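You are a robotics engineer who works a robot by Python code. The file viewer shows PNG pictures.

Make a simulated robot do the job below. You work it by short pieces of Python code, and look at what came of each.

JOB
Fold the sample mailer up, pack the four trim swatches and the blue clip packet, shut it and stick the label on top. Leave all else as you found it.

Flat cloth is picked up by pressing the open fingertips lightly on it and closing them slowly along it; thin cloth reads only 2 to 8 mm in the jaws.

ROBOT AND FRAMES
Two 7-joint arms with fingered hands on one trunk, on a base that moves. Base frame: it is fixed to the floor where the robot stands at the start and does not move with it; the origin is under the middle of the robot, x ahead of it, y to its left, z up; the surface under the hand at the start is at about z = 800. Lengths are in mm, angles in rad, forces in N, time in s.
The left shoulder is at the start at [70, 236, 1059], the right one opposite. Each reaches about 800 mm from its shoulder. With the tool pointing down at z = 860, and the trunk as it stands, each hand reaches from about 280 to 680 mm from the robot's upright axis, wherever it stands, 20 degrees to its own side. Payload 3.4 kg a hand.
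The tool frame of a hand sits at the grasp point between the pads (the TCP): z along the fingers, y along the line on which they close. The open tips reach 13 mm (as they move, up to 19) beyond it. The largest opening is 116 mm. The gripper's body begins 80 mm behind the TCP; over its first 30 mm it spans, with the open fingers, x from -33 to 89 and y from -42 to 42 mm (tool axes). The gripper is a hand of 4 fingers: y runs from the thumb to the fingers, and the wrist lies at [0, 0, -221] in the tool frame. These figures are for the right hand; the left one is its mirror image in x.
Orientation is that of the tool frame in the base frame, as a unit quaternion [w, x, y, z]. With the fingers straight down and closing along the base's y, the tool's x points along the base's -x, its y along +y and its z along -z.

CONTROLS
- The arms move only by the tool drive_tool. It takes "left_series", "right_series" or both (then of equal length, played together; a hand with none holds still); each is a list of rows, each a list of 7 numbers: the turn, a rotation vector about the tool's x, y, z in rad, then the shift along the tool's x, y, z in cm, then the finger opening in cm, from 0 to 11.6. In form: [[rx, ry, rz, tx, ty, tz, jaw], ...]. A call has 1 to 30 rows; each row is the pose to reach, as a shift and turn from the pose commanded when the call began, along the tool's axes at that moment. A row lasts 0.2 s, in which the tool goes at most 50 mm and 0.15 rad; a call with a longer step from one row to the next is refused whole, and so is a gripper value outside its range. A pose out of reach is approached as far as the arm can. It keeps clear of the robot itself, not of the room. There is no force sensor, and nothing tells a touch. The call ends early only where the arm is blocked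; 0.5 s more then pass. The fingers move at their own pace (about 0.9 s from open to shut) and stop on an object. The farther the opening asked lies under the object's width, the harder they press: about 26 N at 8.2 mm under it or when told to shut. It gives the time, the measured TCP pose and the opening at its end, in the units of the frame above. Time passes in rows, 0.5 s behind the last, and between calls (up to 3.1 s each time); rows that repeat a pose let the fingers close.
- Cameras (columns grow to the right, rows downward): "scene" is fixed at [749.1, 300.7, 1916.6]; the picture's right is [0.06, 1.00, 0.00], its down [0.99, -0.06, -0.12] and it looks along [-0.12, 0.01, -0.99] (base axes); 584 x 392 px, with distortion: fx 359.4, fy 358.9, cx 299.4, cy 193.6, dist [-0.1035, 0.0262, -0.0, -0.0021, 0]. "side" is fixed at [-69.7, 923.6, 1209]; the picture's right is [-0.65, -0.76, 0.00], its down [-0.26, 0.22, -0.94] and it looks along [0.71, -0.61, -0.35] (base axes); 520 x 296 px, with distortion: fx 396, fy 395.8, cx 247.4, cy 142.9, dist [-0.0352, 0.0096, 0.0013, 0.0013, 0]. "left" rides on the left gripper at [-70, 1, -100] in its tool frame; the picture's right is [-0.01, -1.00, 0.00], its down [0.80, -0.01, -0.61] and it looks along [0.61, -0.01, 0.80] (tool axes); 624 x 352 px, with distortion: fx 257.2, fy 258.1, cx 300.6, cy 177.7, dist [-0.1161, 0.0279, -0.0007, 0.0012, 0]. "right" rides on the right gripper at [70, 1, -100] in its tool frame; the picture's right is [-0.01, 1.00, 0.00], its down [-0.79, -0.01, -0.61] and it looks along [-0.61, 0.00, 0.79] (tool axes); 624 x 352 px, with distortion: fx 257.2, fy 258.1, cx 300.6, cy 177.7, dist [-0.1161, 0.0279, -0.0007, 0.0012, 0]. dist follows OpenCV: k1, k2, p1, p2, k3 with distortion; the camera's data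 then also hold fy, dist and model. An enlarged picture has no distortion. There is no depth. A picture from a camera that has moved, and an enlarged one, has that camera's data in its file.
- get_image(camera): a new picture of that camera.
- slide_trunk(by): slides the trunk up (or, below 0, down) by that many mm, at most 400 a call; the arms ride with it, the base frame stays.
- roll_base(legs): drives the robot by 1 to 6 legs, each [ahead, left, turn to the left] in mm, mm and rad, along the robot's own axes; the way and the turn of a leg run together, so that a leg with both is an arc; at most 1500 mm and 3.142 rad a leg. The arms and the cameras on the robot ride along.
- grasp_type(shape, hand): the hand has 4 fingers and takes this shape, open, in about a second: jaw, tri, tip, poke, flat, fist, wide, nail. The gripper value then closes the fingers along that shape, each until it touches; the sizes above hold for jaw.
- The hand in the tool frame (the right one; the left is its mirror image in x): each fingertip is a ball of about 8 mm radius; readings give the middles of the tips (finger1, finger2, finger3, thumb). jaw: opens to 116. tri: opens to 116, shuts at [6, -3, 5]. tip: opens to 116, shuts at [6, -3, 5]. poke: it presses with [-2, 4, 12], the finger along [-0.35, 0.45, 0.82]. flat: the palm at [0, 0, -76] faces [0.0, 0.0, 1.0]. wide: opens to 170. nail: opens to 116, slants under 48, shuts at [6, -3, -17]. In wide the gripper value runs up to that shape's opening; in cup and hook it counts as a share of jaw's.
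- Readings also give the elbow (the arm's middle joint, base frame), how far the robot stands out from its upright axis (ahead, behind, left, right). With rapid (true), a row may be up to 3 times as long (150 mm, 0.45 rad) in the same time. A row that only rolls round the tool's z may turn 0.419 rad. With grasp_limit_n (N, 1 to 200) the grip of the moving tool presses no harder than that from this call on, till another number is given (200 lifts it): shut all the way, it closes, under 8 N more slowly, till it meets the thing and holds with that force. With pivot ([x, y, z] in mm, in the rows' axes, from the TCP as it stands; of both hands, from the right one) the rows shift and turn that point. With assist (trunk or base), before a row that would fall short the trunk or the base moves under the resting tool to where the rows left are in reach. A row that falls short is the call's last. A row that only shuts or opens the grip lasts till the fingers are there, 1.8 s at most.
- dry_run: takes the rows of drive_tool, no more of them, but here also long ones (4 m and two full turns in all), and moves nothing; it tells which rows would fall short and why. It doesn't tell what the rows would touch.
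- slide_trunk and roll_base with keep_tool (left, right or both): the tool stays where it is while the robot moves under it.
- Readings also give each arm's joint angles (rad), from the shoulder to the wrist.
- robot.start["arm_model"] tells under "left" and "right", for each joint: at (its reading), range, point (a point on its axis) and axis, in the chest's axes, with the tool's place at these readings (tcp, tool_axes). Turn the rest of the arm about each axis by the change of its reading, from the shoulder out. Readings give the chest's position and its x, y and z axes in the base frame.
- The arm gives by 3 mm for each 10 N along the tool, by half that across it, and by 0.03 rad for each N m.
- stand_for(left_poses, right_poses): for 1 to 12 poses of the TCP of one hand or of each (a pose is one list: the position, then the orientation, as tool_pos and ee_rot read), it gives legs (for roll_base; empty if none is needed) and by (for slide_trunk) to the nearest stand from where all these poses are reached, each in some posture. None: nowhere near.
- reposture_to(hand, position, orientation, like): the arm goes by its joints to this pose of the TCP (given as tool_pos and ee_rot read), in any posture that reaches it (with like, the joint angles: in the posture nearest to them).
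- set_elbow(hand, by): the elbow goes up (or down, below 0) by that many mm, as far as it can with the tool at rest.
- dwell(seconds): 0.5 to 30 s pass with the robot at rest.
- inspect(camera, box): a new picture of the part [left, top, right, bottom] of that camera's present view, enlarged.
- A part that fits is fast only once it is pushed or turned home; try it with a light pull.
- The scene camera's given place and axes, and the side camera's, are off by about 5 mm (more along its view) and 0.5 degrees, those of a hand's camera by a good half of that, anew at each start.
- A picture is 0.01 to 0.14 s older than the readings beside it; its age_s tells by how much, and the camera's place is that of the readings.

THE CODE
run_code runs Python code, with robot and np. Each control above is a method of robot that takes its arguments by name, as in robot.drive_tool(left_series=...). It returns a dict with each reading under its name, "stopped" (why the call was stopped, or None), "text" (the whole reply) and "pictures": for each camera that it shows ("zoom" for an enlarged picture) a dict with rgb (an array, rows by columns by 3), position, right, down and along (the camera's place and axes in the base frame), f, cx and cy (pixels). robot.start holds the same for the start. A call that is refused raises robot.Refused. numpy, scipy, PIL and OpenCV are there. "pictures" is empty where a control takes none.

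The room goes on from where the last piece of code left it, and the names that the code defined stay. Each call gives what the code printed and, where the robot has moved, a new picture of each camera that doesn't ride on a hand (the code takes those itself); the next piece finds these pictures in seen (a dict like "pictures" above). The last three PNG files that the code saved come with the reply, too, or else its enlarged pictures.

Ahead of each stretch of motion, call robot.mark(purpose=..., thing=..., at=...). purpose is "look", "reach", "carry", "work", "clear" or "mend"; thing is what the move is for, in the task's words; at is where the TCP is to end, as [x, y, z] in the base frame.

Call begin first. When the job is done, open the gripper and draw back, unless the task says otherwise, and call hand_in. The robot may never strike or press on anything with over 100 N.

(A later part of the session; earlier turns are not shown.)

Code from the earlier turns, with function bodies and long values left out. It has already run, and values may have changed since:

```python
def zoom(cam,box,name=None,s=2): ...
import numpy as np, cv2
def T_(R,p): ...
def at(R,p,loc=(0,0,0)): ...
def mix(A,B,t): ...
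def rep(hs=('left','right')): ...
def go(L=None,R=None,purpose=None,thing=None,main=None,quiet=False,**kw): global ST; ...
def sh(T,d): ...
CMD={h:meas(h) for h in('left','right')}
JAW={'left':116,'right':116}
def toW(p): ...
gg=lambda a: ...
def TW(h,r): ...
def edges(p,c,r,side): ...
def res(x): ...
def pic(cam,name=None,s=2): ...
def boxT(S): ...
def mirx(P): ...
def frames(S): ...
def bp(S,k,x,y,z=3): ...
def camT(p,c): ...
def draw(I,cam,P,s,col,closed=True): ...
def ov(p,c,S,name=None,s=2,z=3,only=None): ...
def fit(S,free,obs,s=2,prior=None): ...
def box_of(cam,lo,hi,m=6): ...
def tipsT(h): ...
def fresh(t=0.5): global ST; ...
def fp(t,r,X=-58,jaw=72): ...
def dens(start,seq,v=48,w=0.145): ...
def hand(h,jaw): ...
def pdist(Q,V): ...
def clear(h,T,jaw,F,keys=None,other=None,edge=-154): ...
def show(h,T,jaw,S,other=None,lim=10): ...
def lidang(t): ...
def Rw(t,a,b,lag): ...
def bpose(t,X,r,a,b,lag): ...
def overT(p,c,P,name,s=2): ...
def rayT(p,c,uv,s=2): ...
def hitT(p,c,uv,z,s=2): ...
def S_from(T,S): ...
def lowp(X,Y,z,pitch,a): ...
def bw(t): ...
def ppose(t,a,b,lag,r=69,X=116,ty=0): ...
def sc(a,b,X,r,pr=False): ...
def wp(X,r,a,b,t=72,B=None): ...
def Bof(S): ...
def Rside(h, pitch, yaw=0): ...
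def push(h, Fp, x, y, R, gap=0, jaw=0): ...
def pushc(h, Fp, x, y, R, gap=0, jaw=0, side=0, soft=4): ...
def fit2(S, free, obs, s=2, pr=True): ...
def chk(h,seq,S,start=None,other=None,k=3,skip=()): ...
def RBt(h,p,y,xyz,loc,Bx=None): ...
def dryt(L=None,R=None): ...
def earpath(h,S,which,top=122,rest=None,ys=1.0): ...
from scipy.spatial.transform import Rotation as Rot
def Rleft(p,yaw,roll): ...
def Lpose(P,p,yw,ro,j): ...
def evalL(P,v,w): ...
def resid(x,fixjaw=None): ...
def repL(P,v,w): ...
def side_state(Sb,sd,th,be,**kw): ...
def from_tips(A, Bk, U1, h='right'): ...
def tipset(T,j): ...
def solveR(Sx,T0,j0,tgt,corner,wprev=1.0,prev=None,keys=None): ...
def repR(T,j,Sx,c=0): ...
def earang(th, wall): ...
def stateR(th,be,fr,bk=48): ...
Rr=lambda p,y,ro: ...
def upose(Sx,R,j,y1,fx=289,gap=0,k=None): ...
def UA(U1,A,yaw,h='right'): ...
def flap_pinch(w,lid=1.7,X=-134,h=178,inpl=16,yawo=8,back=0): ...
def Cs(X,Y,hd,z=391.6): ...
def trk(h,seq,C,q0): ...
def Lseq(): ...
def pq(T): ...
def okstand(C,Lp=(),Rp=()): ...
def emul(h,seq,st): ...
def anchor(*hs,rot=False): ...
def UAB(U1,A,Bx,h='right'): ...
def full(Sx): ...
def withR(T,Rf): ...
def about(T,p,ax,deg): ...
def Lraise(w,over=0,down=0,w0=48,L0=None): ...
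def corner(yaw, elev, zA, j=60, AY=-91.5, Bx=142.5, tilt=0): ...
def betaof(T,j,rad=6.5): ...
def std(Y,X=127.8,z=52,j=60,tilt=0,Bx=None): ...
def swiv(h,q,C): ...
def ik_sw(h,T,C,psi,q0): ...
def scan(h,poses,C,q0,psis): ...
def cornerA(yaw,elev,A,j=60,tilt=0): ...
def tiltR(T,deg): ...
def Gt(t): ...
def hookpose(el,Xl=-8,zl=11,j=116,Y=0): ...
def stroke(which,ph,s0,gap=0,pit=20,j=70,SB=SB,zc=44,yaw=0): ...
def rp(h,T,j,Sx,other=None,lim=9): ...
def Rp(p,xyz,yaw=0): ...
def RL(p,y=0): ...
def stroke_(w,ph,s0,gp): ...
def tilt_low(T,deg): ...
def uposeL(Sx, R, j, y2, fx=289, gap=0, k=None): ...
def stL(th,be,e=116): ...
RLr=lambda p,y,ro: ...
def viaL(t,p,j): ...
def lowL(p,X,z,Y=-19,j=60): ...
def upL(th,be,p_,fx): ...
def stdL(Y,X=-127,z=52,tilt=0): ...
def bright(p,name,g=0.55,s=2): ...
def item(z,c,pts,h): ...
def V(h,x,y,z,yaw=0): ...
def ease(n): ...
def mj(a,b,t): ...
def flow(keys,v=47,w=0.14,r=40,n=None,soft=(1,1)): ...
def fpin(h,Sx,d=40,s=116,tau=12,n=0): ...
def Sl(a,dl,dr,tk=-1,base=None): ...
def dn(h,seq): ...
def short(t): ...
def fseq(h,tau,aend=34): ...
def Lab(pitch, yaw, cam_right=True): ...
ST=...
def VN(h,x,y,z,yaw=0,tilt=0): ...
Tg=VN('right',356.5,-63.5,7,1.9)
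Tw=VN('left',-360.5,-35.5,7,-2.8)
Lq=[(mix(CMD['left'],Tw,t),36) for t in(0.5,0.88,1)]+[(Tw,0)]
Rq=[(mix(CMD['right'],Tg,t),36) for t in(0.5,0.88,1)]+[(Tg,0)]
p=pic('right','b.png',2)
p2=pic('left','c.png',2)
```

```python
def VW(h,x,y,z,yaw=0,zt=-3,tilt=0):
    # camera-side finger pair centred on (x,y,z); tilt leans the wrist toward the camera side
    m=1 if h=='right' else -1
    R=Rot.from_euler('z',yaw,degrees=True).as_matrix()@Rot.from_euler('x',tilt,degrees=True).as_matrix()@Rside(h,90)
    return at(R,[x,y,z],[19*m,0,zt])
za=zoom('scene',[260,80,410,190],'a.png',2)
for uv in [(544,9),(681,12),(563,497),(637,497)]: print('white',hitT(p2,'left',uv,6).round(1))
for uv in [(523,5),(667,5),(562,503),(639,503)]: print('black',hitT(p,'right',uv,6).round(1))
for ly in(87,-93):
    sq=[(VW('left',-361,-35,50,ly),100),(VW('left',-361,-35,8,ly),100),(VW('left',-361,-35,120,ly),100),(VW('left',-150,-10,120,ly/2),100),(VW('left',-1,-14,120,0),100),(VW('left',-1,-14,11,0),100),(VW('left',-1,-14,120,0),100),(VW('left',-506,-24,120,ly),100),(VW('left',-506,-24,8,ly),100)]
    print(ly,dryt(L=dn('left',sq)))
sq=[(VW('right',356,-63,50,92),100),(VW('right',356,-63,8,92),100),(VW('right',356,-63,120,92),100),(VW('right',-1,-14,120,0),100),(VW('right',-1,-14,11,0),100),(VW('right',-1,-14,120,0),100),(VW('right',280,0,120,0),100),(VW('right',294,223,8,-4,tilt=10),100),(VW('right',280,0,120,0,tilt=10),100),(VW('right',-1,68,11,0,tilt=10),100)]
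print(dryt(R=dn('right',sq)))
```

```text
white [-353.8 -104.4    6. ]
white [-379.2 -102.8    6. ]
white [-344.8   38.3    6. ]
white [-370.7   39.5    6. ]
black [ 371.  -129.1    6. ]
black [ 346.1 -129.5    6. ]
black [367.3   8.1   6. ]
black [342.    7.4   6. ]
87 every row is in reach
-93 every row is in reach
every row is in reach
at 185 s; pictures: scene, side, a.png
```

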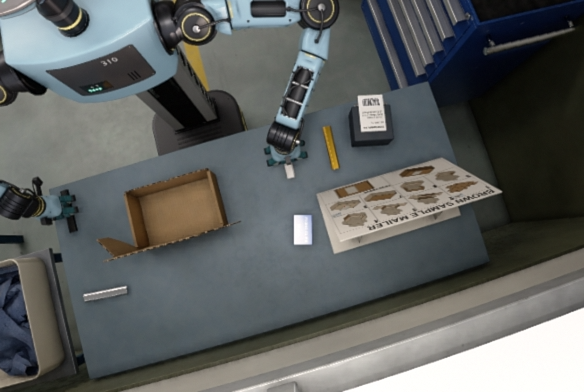

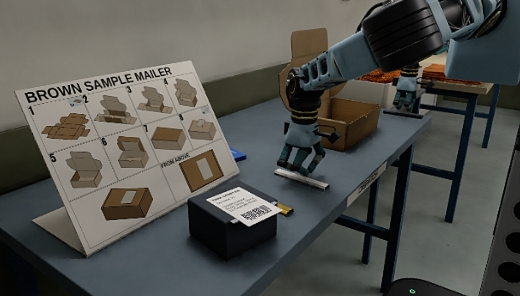

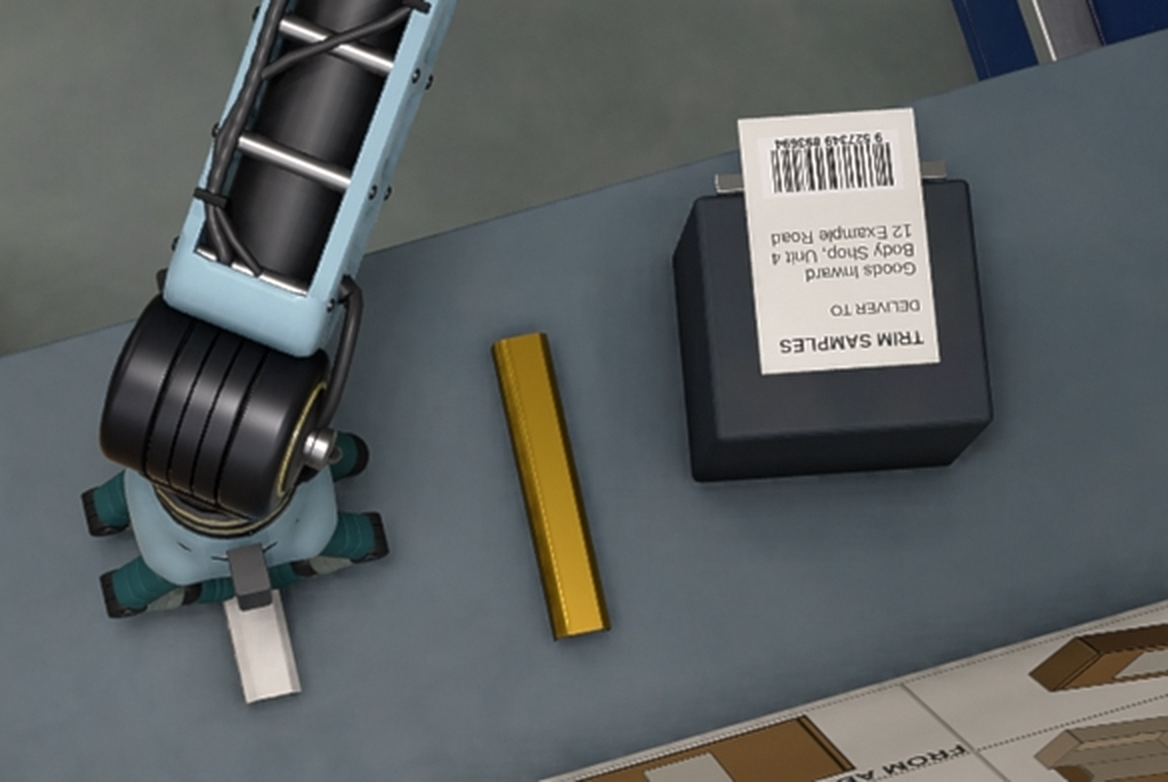

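```python
WH=(-362.3,-34.5,-3.5);BK=(356.6,-62.3,1.6)
def turn(h,Tend,n=4):
    T0=CMD[h];a=Rot.from_matrix(T0[:3,:3].T@Tend[:3,:3]).as_rotvec()[2]
    first=np.sign(a)*0.13
    return [(Tend@T_(Rot.from_rotvec([0,0,-(a-first)*(1-k/n)]).as_matrix(),[0,0,0]),min(116,20+26*k)) for k in range(n+1)]
Lq=turn('left',VW('left',WH[0],WH[1],36,90+WH[2]));Rq=turn('right',VW('right',BK[0],BK[1],36,90+BK[2]))
t=dryt(L=Lq,R=Rq);print(t)
go(L=Lq,R=Rq,purpose='mend',thing='grip on the trim swatches',main='right',grasp_limit_n=10)
for h in('left','right'):
    ST=robot.grasp_type(shape='wide',hand=h);JAW[h]=170
rep()
p=pic('right','b.png',2);p2=pic('left','c.png',2);zs1=zoom('side',[240,110,370,210],'a.png',2)
```

```text
every row is in reach
t 187.1 rows 5
left at [-381.7  -32.8   32.7] off [-0.4  0.5 -0.3] 0.006 gap 113.6 q [ 0.57  1.56 -1.03  2.11  1.31 -1.18  0.54] tips [[-19, 66, 4], [20, 66, 4], [19, -66, 4], [-19, -65, 4]]
right at [336.4 -61.3  33.7] off [-1.2  1.6  0.7] 0.006 gap 114.1 q [ 0.52  1.6  -1.03  2.27 -1.9   1.16  0.71] tips [[20, 63, 4], [-19, 64, 5], [-19, -64, 5], [19, -66, 4]]
left at [-381.8  -33.3   32.2] off [-0.5  0.  -0.8] 0.007 gap 169.8 q [ 0.57  1.56 -1.03  2.11  1.31 -1.18  0.54] tips [[-19, 94, -14], [19, 94, -13], [19, -94, -14], [-19, -95, -13]]
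right at [338.  -62.4  32.3] off [ 0.3  0.4 -0.7] 0.006 gap 167.8 q [ 0.52  1.6  -1.03  2.27 -1.9   1.16  0.72] tips [[19, 93, -13], [-19, 93, -12], [-19, -93, -13], [19, -93, -12]]
at 189 s; pictures: scene, side, b.png, c.png, a.png
```

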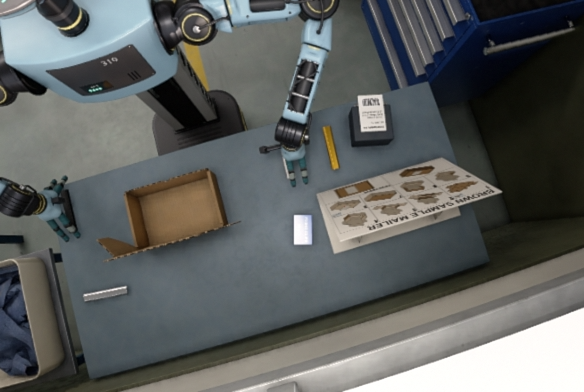

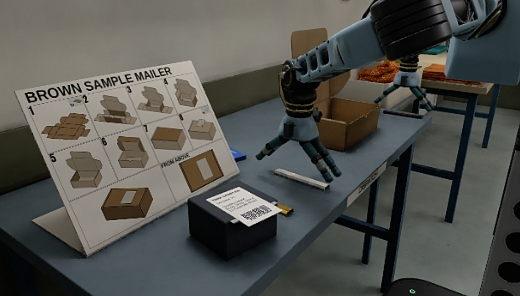

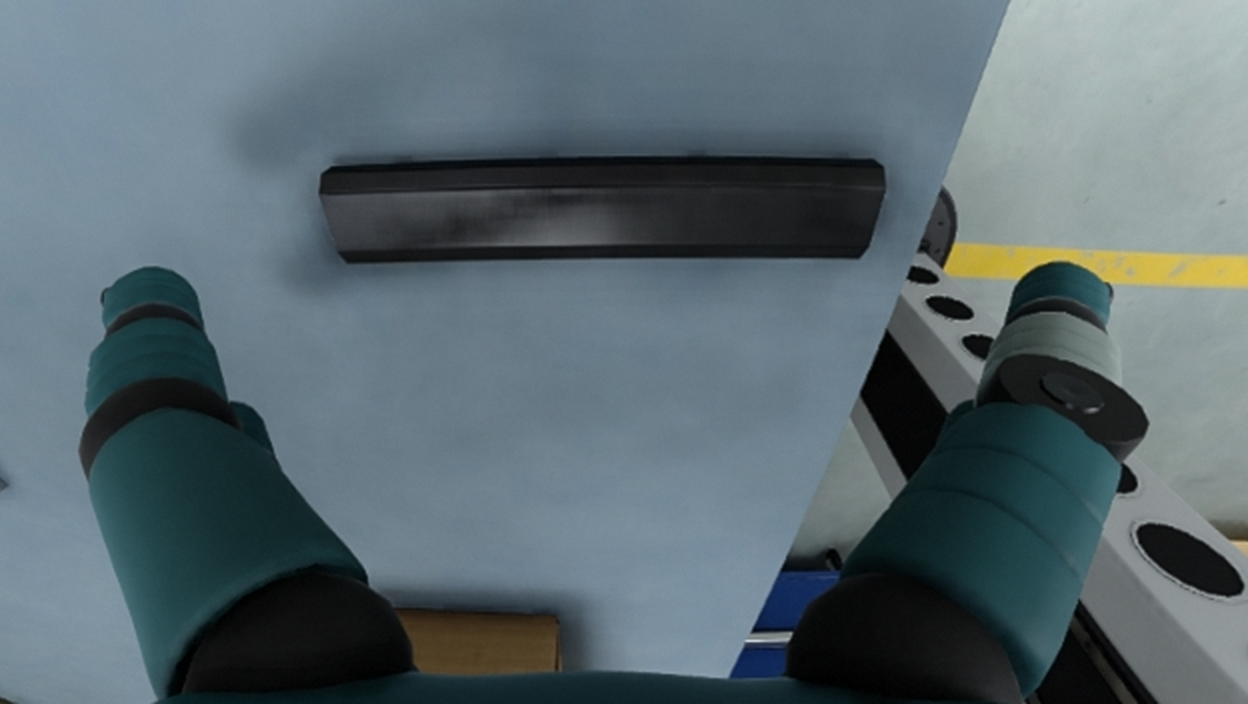

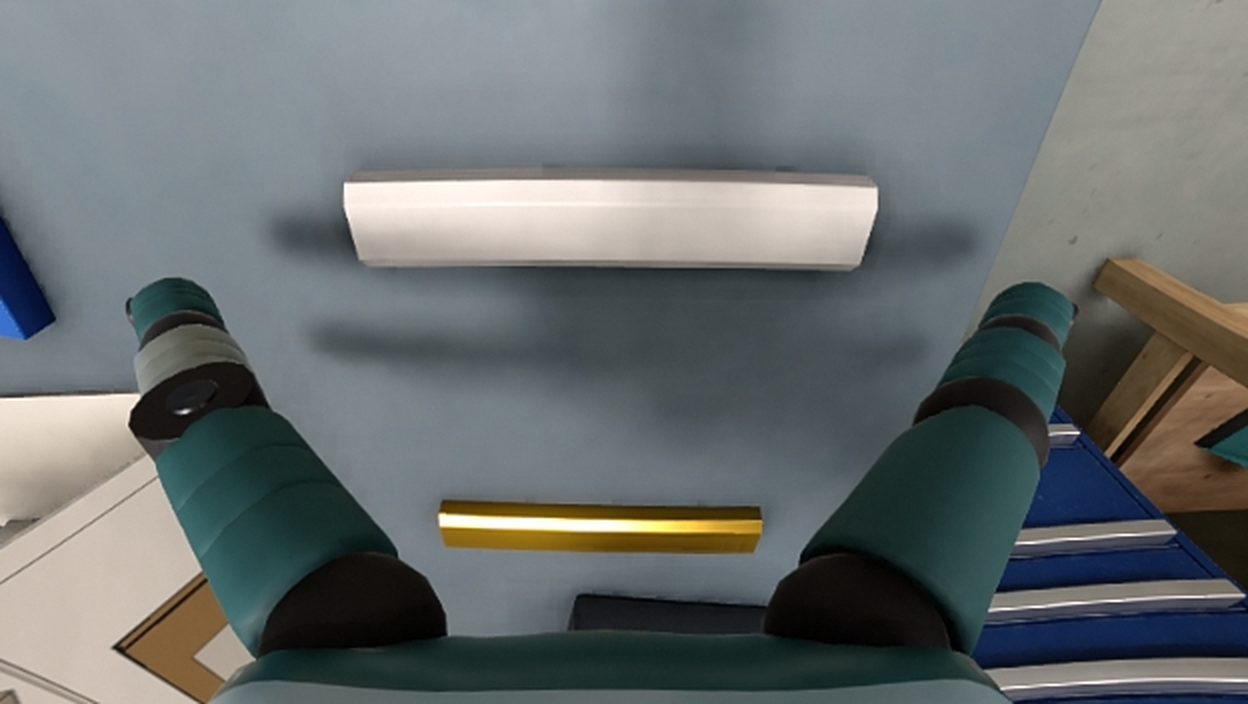

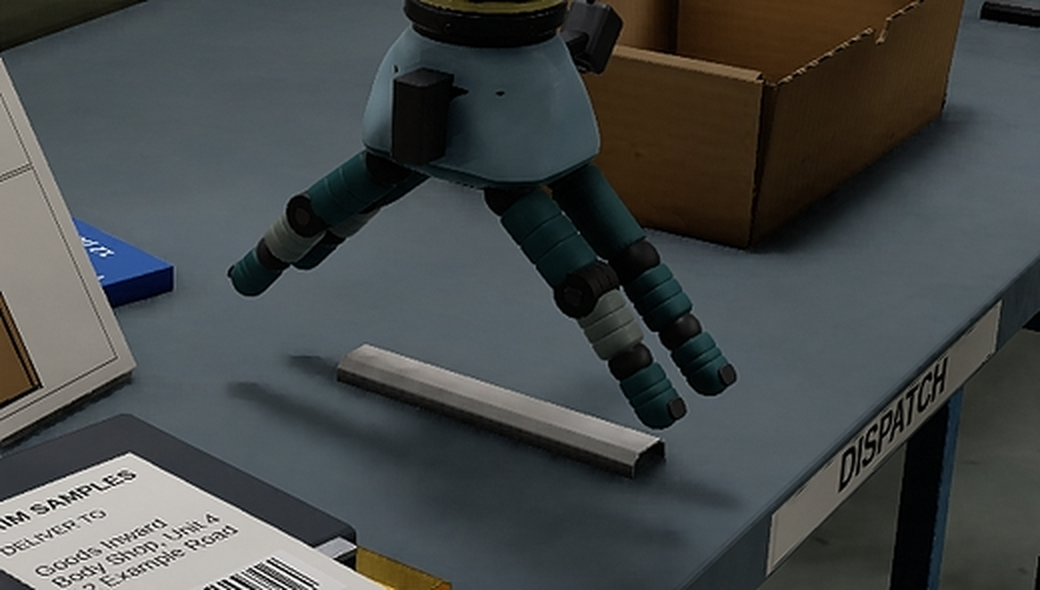

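```python
for uv in [(343,183),(877,185),(366,263),(855,266)]: print('white',hitT(p2,'left',uv,8).round(1))
for uv in [(320,178),(885,172),(345,260),(862,256)]: print('black',hitT(p,'right',uv,8).round(1))
Tw=VW('left',WH[0],WH[1],8,90+WH[2],zt=-3);Tg=VW('right',BK[0],BK[1],8,90+BK[2],zt=-3)
go(L=[(sh(Tw,[0,0,14]),152),(sh(Tw,[0,0,3]),152)],R=[(sh(Tg,[0,0,14]),152),(sh(Tg,[0,0,3]),152)],purpose='reach',thing='white and black trim swatches',main='right')
print(tipsT('left').round(1),tipsT('right').round(1))
p=pic('right','b.png',2);p2=pic('left','c.png',2);zs1=zoom('side',[255,125,355,205]);bright(zs1,'a.png',0.7)
```

```text
white [-347.3   33.8    8. ]
white [-354.9 -104.6    8. ]
white [-370.5   34.9    8. ]
white [-378.5 -104.     8. ]
black [369.3   7.6   8. ]
black [ 373.5 -131.8    8. ]
black [346.6   7.1   8. ]
black [ 350.8 -132.8    8. ]
t 189.9 rows 2
left at [-381.9  -31.9    8.3] off [-0.6  1.5  0.3] 0.007 gap 154.9 q [ 0.54  1.52 -1.06  2.07  1.25 -1.14  0.54] tips [[-18, 85, -7], [19, 84, -7], [20, -85, -7], [-19, -86, -7]]
right at [337.4 -61.7   9.2] off [-0.2  1.1  1.2] 0.004 gap 150.1 q [ 0.48  1.55 -1.06  2.22 -1.96  1.12  0.73] tips [[18, 85, -6], [-19, 85, -7], [-18, -84, -6], [19, -83, -6]]
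[[-358.4   51.9   15.7]
 [-395.3   53.6   15.6]
 [-407.  -115.4   14.3]
 [-367.9 -118.9   15. ]] [[ 357.9 -145.8   14.8]
 [ 320.9 -147.3   15.8]
 [ 316.6   21.2   15.6]
 [ 353.7   21.9   15.3]]
at 190 s; pictures: scene, side, b.png, c.png, a.png
```

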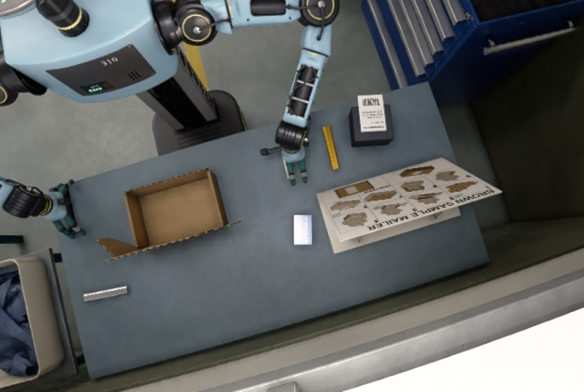

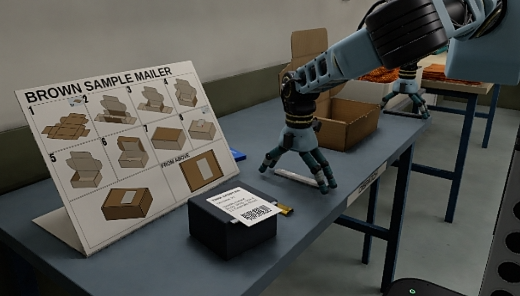

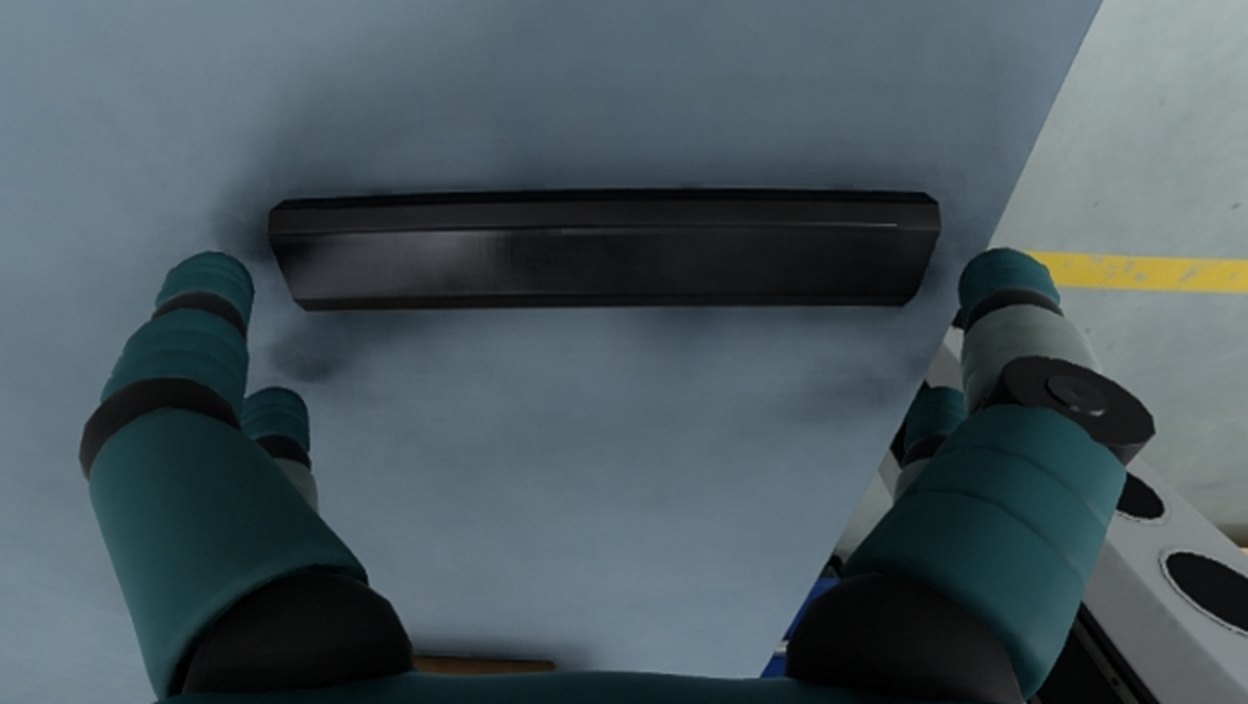

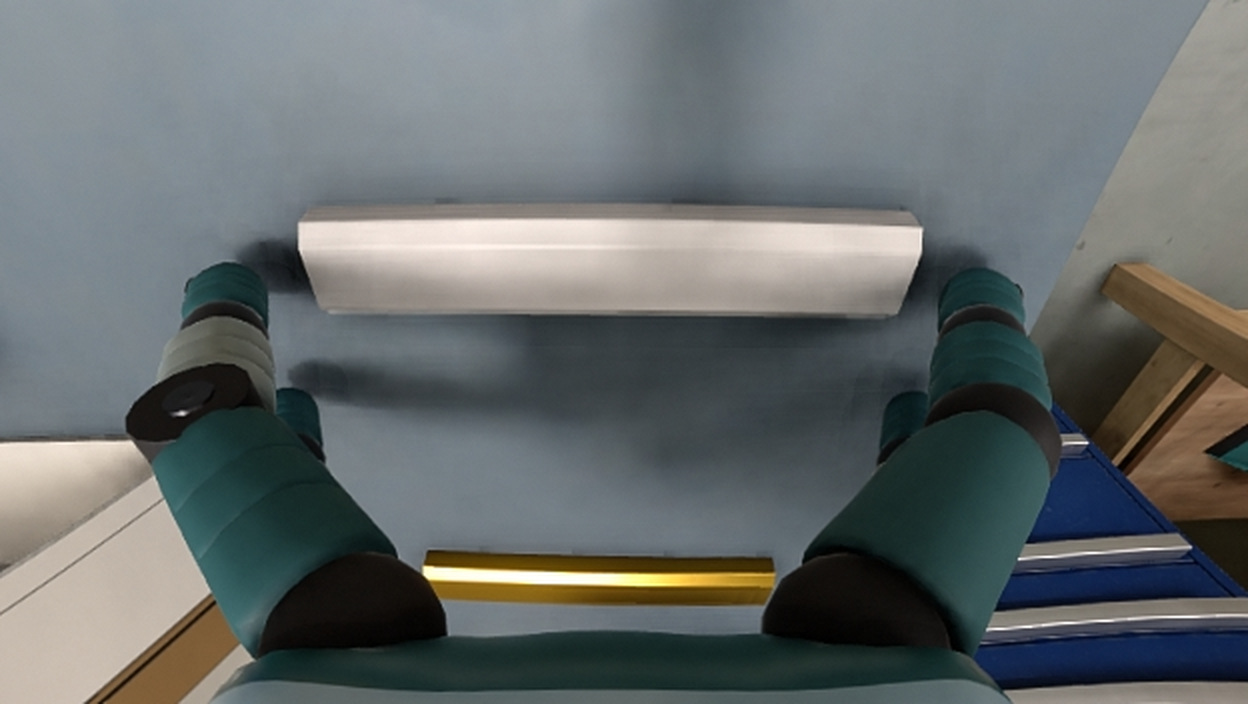

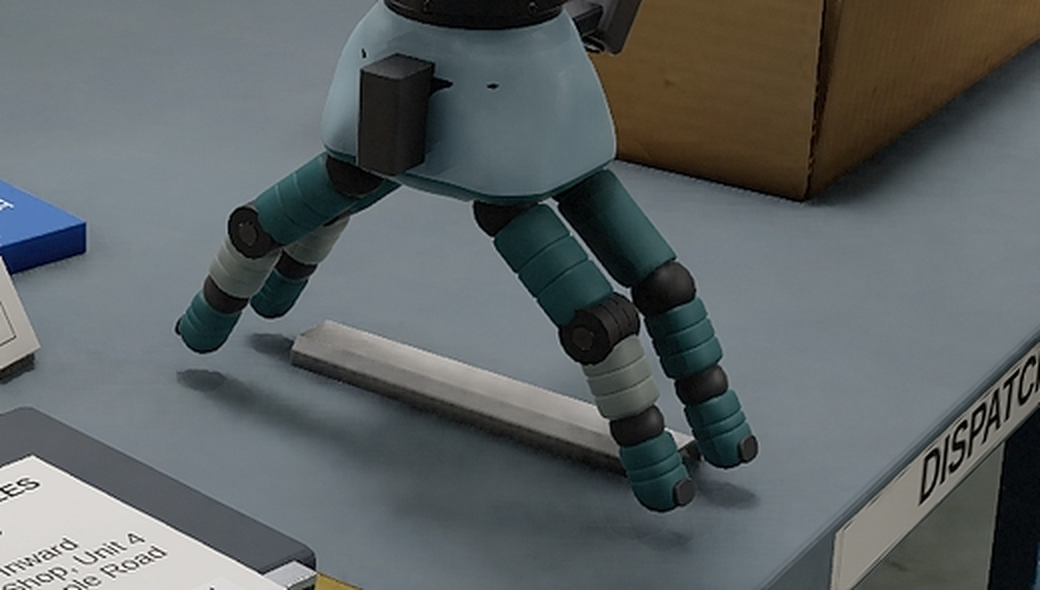

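```python
Tw=VW('left',WH[0],WH[1]-1.5,7,90+WH[2],zt=-2.5);Tg=VW('right',BK[0]+1,BK[1]-1,6.5,90+BK[2],zt=-2.5)
go(L=[(Tw,152),(Tw,128)],R=[(Tg,152),(Tg,128)],purpose='reach',thing='white and black trim swatches',main='right',grasp_limit_n=8)
print(tipsT('left').round(1),tipsT('right').round(1))
p=pic('right','b.png',2);p2=pic('left','c.png',2);zs1=zoom('side',[255,125,355,205]);bright(zs1,'a.png',0.7)
```

```text
t 191.4 rows 2
left at [-382.3  -34.7    4.6] off [-1.1  0.1  0.1] 0.008 gap 136.6 q [ 0.53  1.51 -1.06  2.07  1.25 -1.14  0.55] tips [[-20, 77, -1], [19, 70, 2], [19, -71, 0], [-19, -76, -1]]
right at [338.8 -63.1   5.3] off [0.2 0.8 1.3] 0.006 gap 136.9 q [ 0.48  1.55 -1.06  2.21 -1.97  1.12  0.72] tips [[20, 77, -2], [-19, 73, 0], [-19, -72, 0], [20, -76, -2]]
[[-357.8   41.     6.1]
 [-397.1   36.5    3.5]
 [-405.9 -104.6    3.8]
 [-368.1 -112.2    4.7]] [[ 360.8 -139.5    7.3]
 [ 321.9 -136.6    5.3]
 [ 317.6    8.2    6.1]
 [ 356.5   13.2    7.6]]
at 191 s; pictures: scene, side, b.png, c.png, a.png
```

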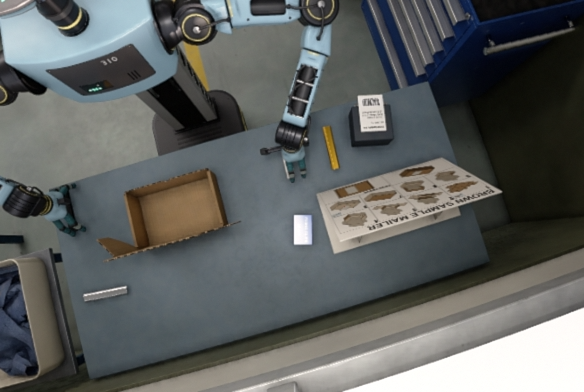

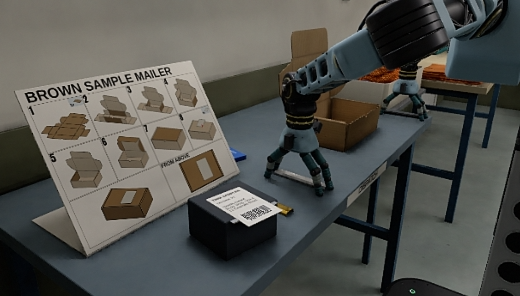

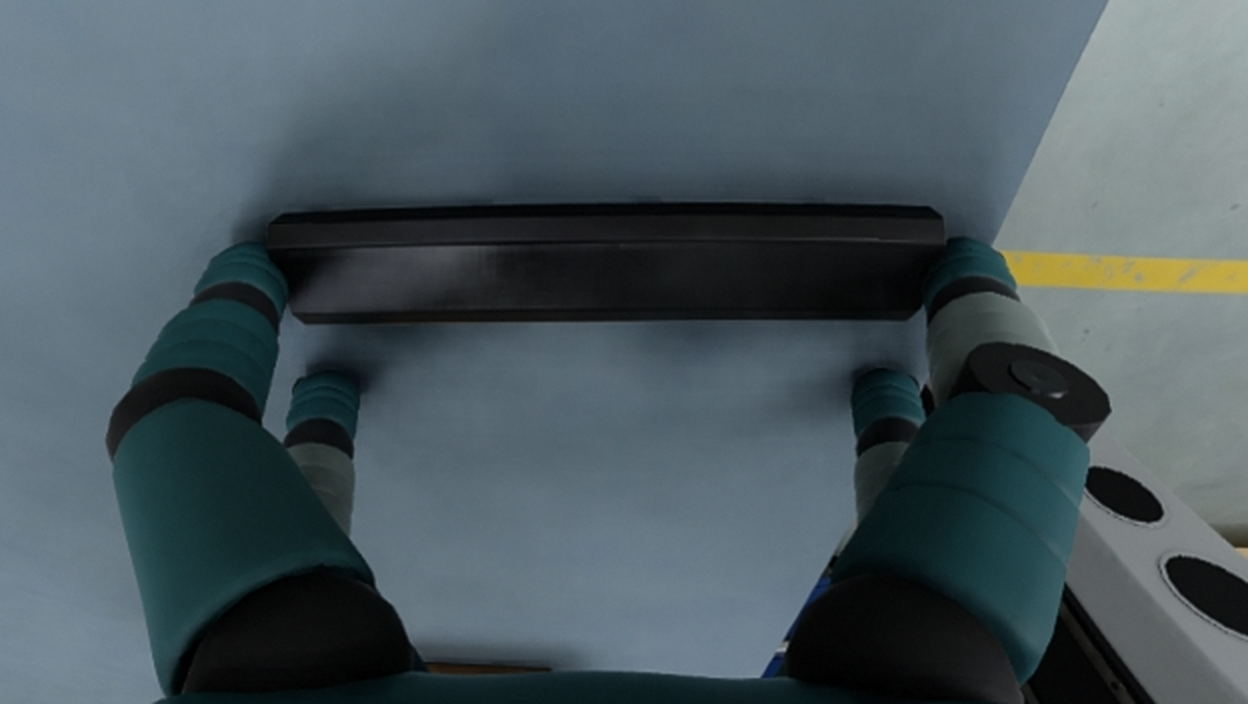

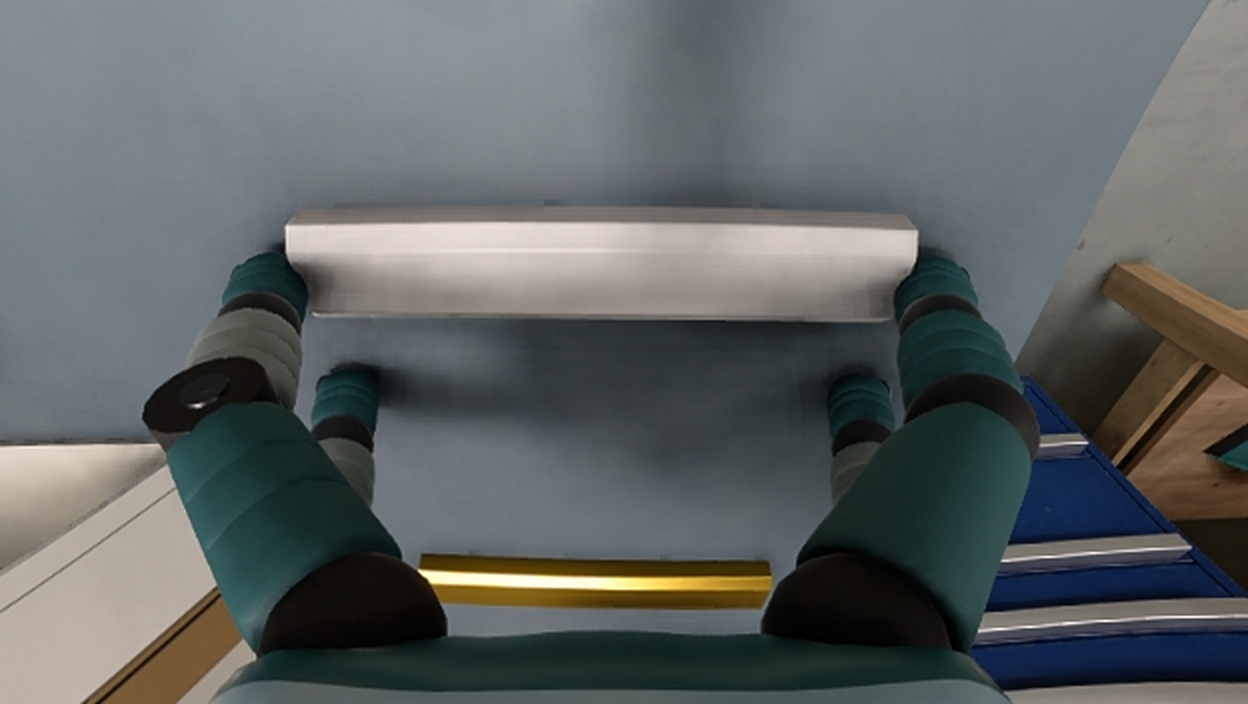

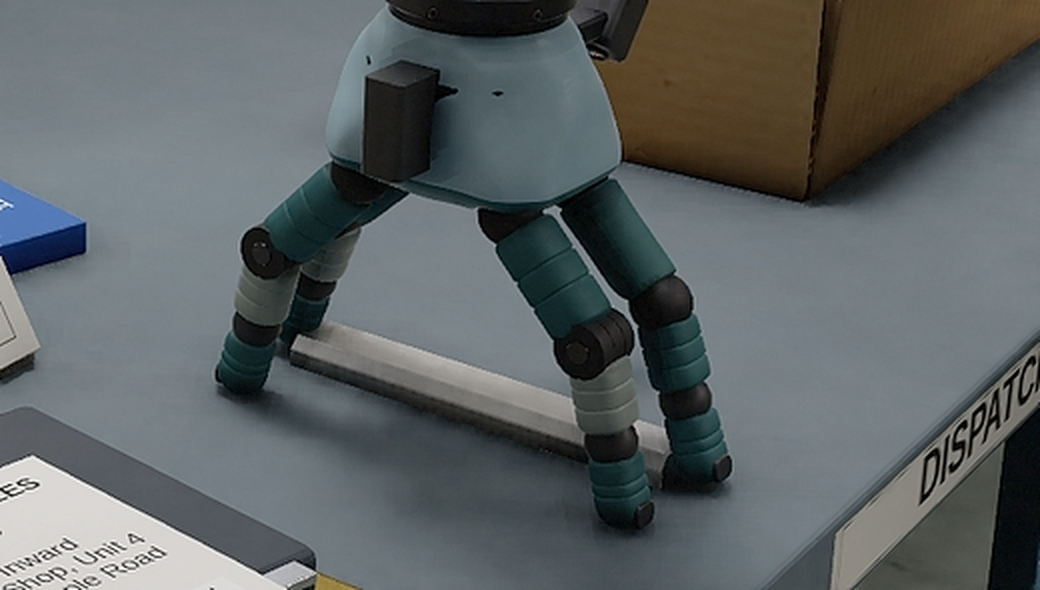

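```python
go(L=[(sh(Tw,[0,0,z]),128) for z in(7,15,24)],R=[(sh(Tg,[0,0,z]),128) for z in(7,15,24)],purpose='carry',thing='white and black trim swatches',main='right')
p=pic('right','b.png',2);p2=pic('left','c.png',2);zs1=zoom('side',[255,125,355,205]);bright(zs1,'a.png',0.7)
```

```text
t 192.6 rows 3
left at [-382.2  -34.3   28.1] off [-1.   0.6 -0.4] 0.008 gap 127.7 q [ 0.56  1.56 -1.03  2.11  1.3  -1.17  0.54] tips [[-19, 71, 2], [19, 71, 2], [19, -71, 2], [-19, -72, 1]]
right at [337.6 -61.9  27.4] off [-1.1  1.9 -0.6] 0.006 gap 129.6 q [ 0.5   1.59 -1.03  2.26 -1.92  1.15  0.72] tips [[19, 71, 2], [-20, 71, 2], [-19, -70, 2], [19, -71, 1]]
at 193 s; pictures: scene, side, b.png, c.png, a.png
```

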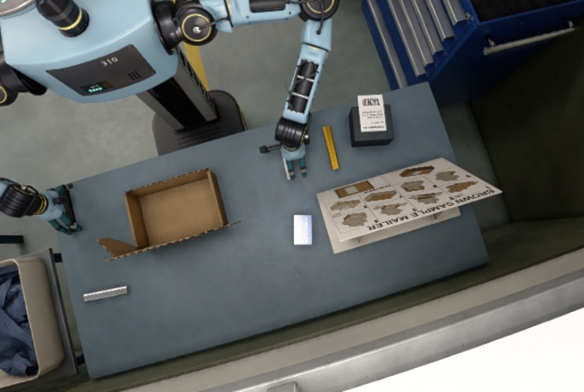

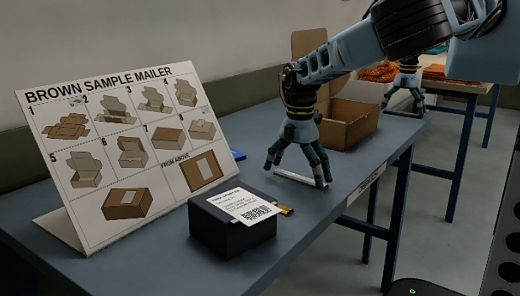

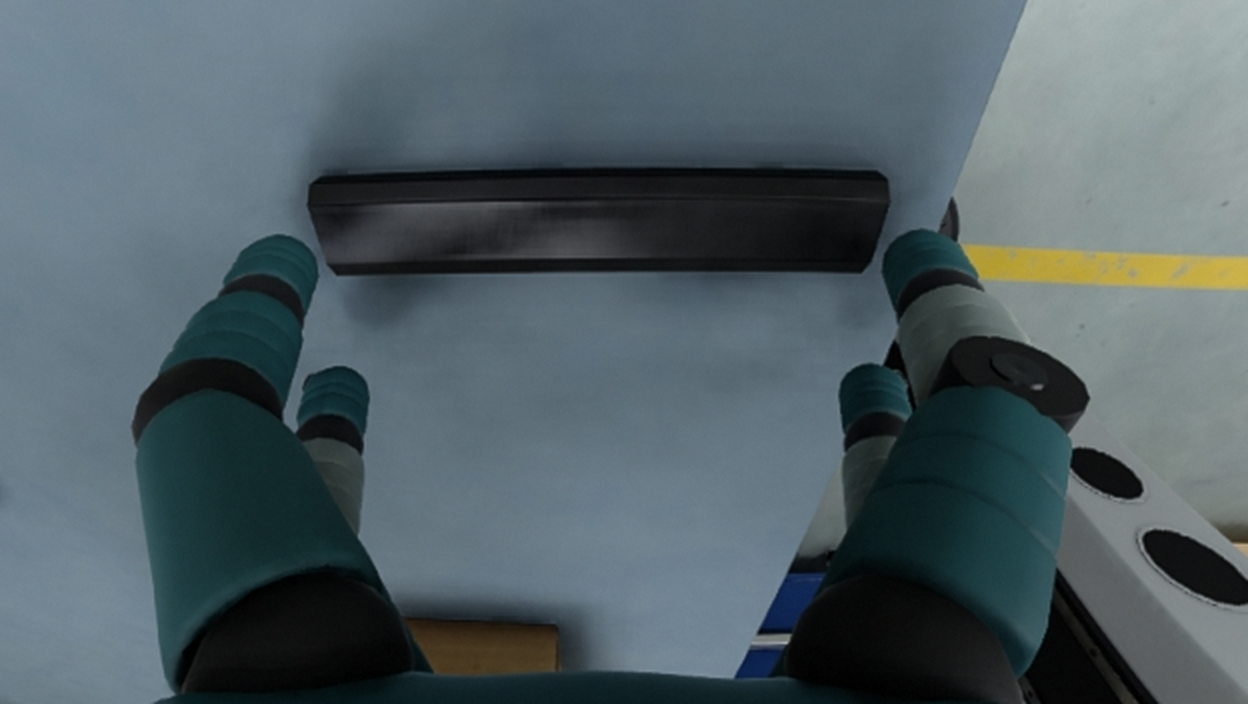

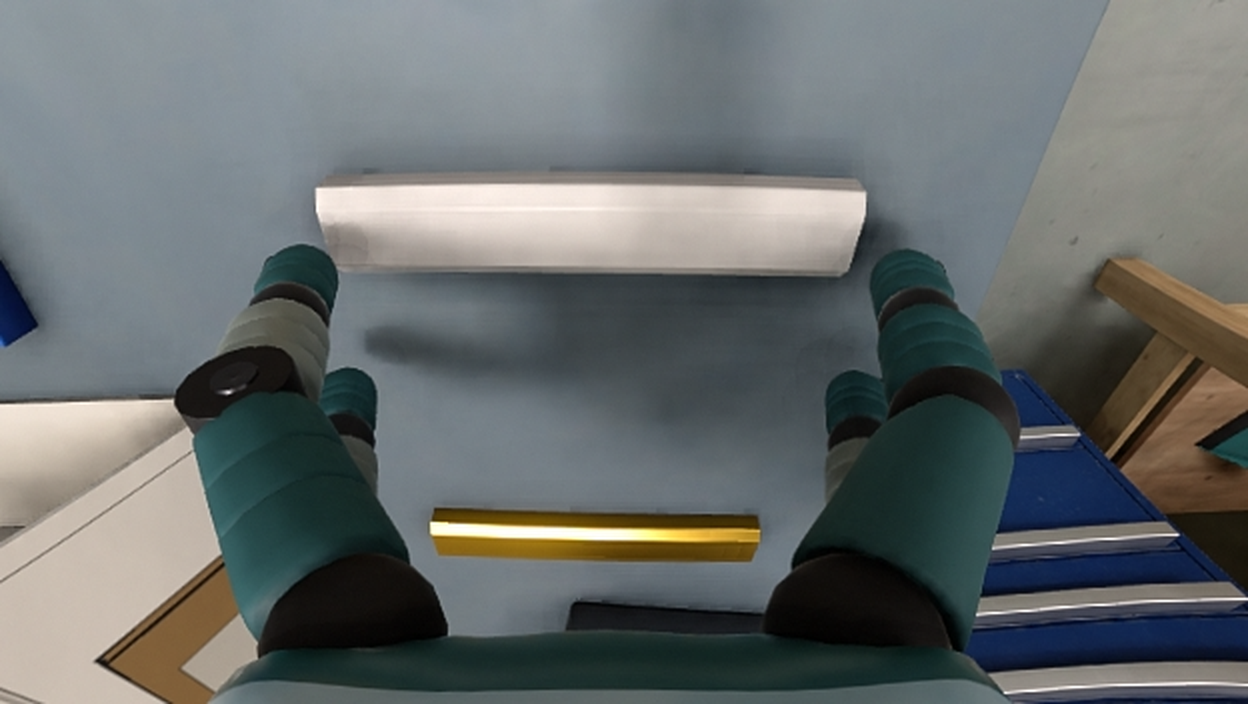

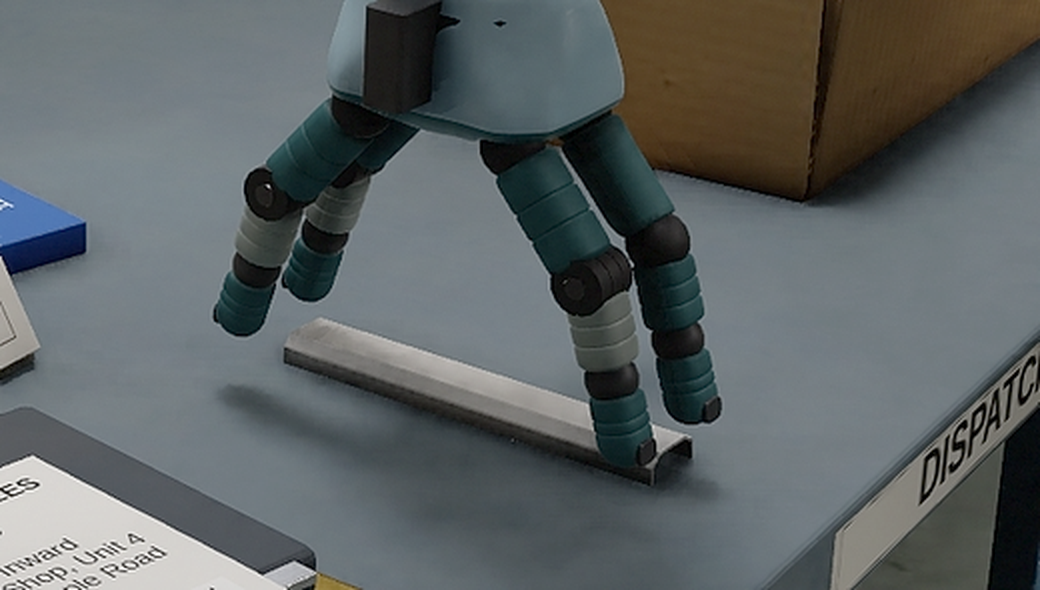

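```python
for uv in [(1027,0),(950,205),(740,675)]: print('edge R',hitT(p,'right',uv,-1).round(1))
for uv in [(1110,0),(1060,125),(985,305)]: print('edge L',hitT(p2,'left',uv,-3).round(1))
print('white');Pw=np.array([hitT(p2,'left',uv,5) for uv in [(315,189),(866,192),(338,270),(848,274)]]);print(Pw.round(1),Pw.mean(0))
print('black');Pk=np.array([hitT(p,'right',uv,6) for uv in [(309,186),(888,179),(330,271),(866,268)]]);print(Pk.round(1),Pk.mean(0))
print('gold');Pg=np.array([hitT(p2,'left',uv,5) for uv in [(430,519),(760,527),(438,554),(752,560)]]);print(Pg.round(1),Pg.mean(0))
zd=zoom('scene',[0,165,160,330],'a.png',2)
print(dryt(L=dn('left',[(V('left',-365,-78,20,-3),40),(V('left',-365,-78,3,-3),40),(V('left',-368,-182,3,-3),40),(V('left',-368,-182,0,-3),40),(V('left',-368,-182,115,-3),40),(V('left',-66,-100,115,0),40),(V('left',-66,0,11,0),40)])))
print(dryt(R=dn('right',[(V('right',358,-105,20,2),40),(V('right',358,-105,5,2),40),(V('right',360,-182,5,2),40),(V('right',360,-182,1,2),40),(V('right',360,-182,115,2),40),(V('right',64,-100,115,0),40),(V('right',64,0,11,0),40)])))
```

```text
edge R [ 409.9 -154.3   -1. ]
edge R [ 363.1 -155.1   -1. ]
edge R [  52.7 -158.2   -1. ]
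edge L [-314.9 -156.5   -3. ]
edge L [-342.5 -157.7   -3. ]
edge L [-398.5 -157.9   -3. ]
white
[[-348.2   38.5    5. ]
 [-357.1 -104.1    5. ]
 [-371.9   40.5    5. ]
 [-381.  -104.5    5. ]] [-364.5325258   -32.39003978    5.        ]
black
[[ 366.6    9.1    6. ]
 [ 371.  -131.6    6. ]
 [ 343.    10.3    6. ]
 [ 347.1 -133.5    6. ]] [356.94116843 -61.41585944   6.        ]
gold
[[-490.6   45.4    5. ]
 [-502.7  -95.9    5. ]
 [-518.3   49.4    5. ]
 [-529.6  -96.1    5. ]] [-510.30958163  -24.32126666    5.        ]
left hand would fall short: row 8, 9, 10 (row 8: joint 4 at its end (1 is at the shoulder); short by 102.0 mm and 0.0 rad; another posture of the arm reaches the last pose; with assist the robot looks for a place from which the rows are in reach)
right hand would fall short: row 8, 9, 10 (row 8: joint 4 at its end (1 is at the shoulder); short by 100.0 mm and 0.0 rad; another posture of the arm reaches the last pose; with assist the robot looks for a place from which the rows are in reach)
at 193 s; pictures: scene, side, a.png
```

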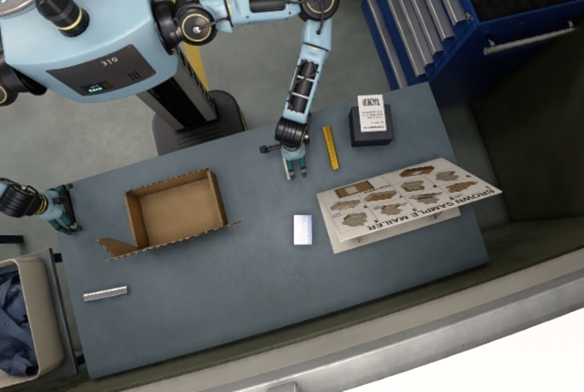

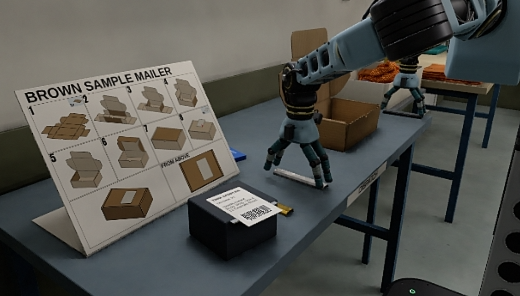

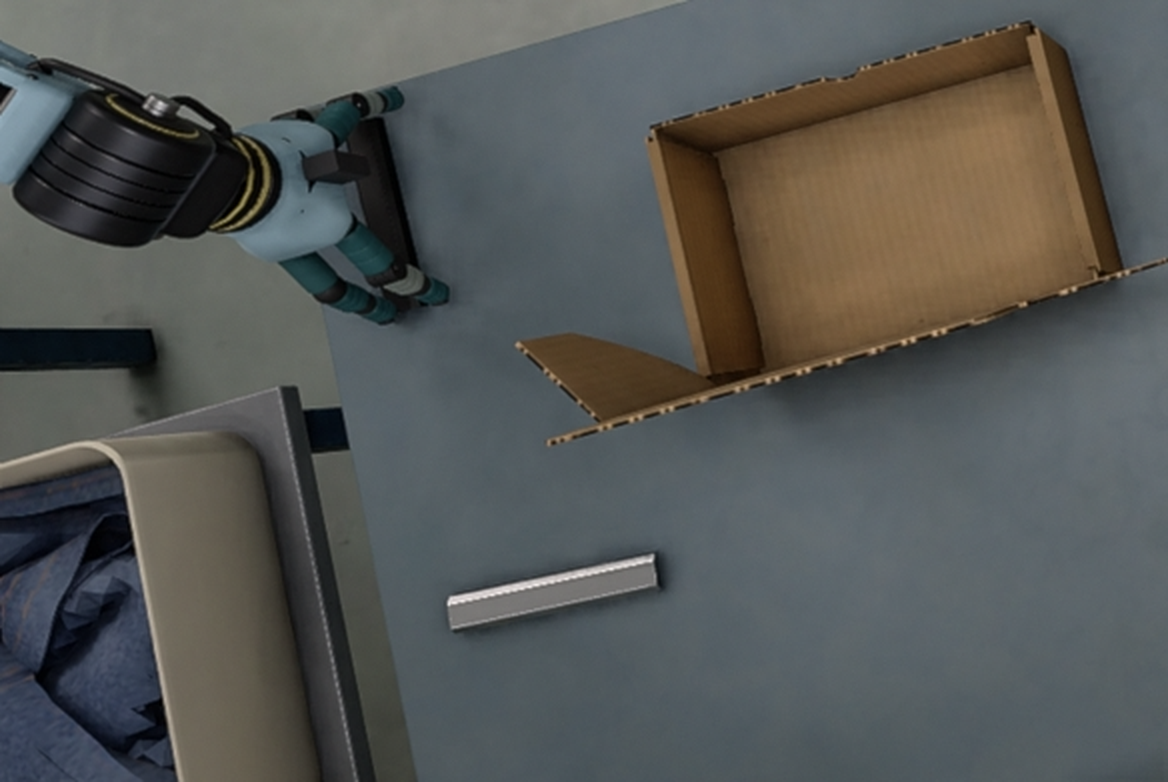

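```python
for zl,yl in((15,-182),(25,-182),(35,-182)):
  print(zl,short(dryt(L=dn('left',[(V('left',-365,-78,20,-3),40),(V('left',-368,-183,0,-3),40),(V('left',-368,yl,zl,-3),40),(V('left',-368,-120,60,-3),40),(V('left',-330,-70,115,-3),40),(V('left',-200,-60,115,0),40),(V('left',-66,-20,115,0),40),(V('left',-66,0,11,0),40)]))),
  short(dryt(R=dn('right',[(V('right',358,-105,20,2),40),(V('right',360,-181,1,2),40),(V('right',360,yl,zl,2),40),(V('right',360,-120,60,2),40),(V('right',330,-70,115,2),40),(V('right',200,-60,115,0),40),(V('right',64,-20,115,0),40),(V('right',64,0,11,0),40)]))))
for st in[(-5,-375,0,450),(-5,-375,0,500)]:
  print(st,short(emul('left',dn('left',[(V('left',-365,-78,20,-3),40),(V('left',-368,-183,0,-3),40),(V('left',-368,-183,40,-3),40),(V('left',-330,-90,115,-3),40),(V('left',-200,-70,115,0),40),(V('left',-66,-20,115,0),40),(V('left',-66,0,11,0),40),(V('left',-348,200,8,-16),70)]),st)),
  short(emul('right',dn('right',[(V('right',358,-105,20,2),40),(V('right',360,-181,1,2),40),(V('right',360,-181,40,2),40),(V('right',330,-90,115,2),40),(V('right',200,-70,115,0),40),(V('right',64,-20,115,0),40),(V('right',64,0,11,0),40),(V('right',338,220,5,86),40)]),st)))
```

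```text
15 ok ok
25 row 6 (row 6: joint 4 at its end (1 is at the shoulder); short by 14.0 mm and 0.0 rad row 6 (row 6: joint 4 at its end (1 is at the shoulder); short by 8.0 mm and 0.0 rad;
35 row 6 (row 6: joint 4 at its end (1 is at the shoulder); short by 24.0 mm and 0.0 rad row 6 (row 6: joint 4 at its end (1 is at the shoulder); short by 18.0 mm and 0.0 rad
(-5, -375, 0, 450) ok ok
(-5, -375, 0, 500) ok row 16 (row 16: the arm is stretched; short by 28.0 mm and 0.122 rad; the last pose i
at 193 s; pictures: scene, side
```

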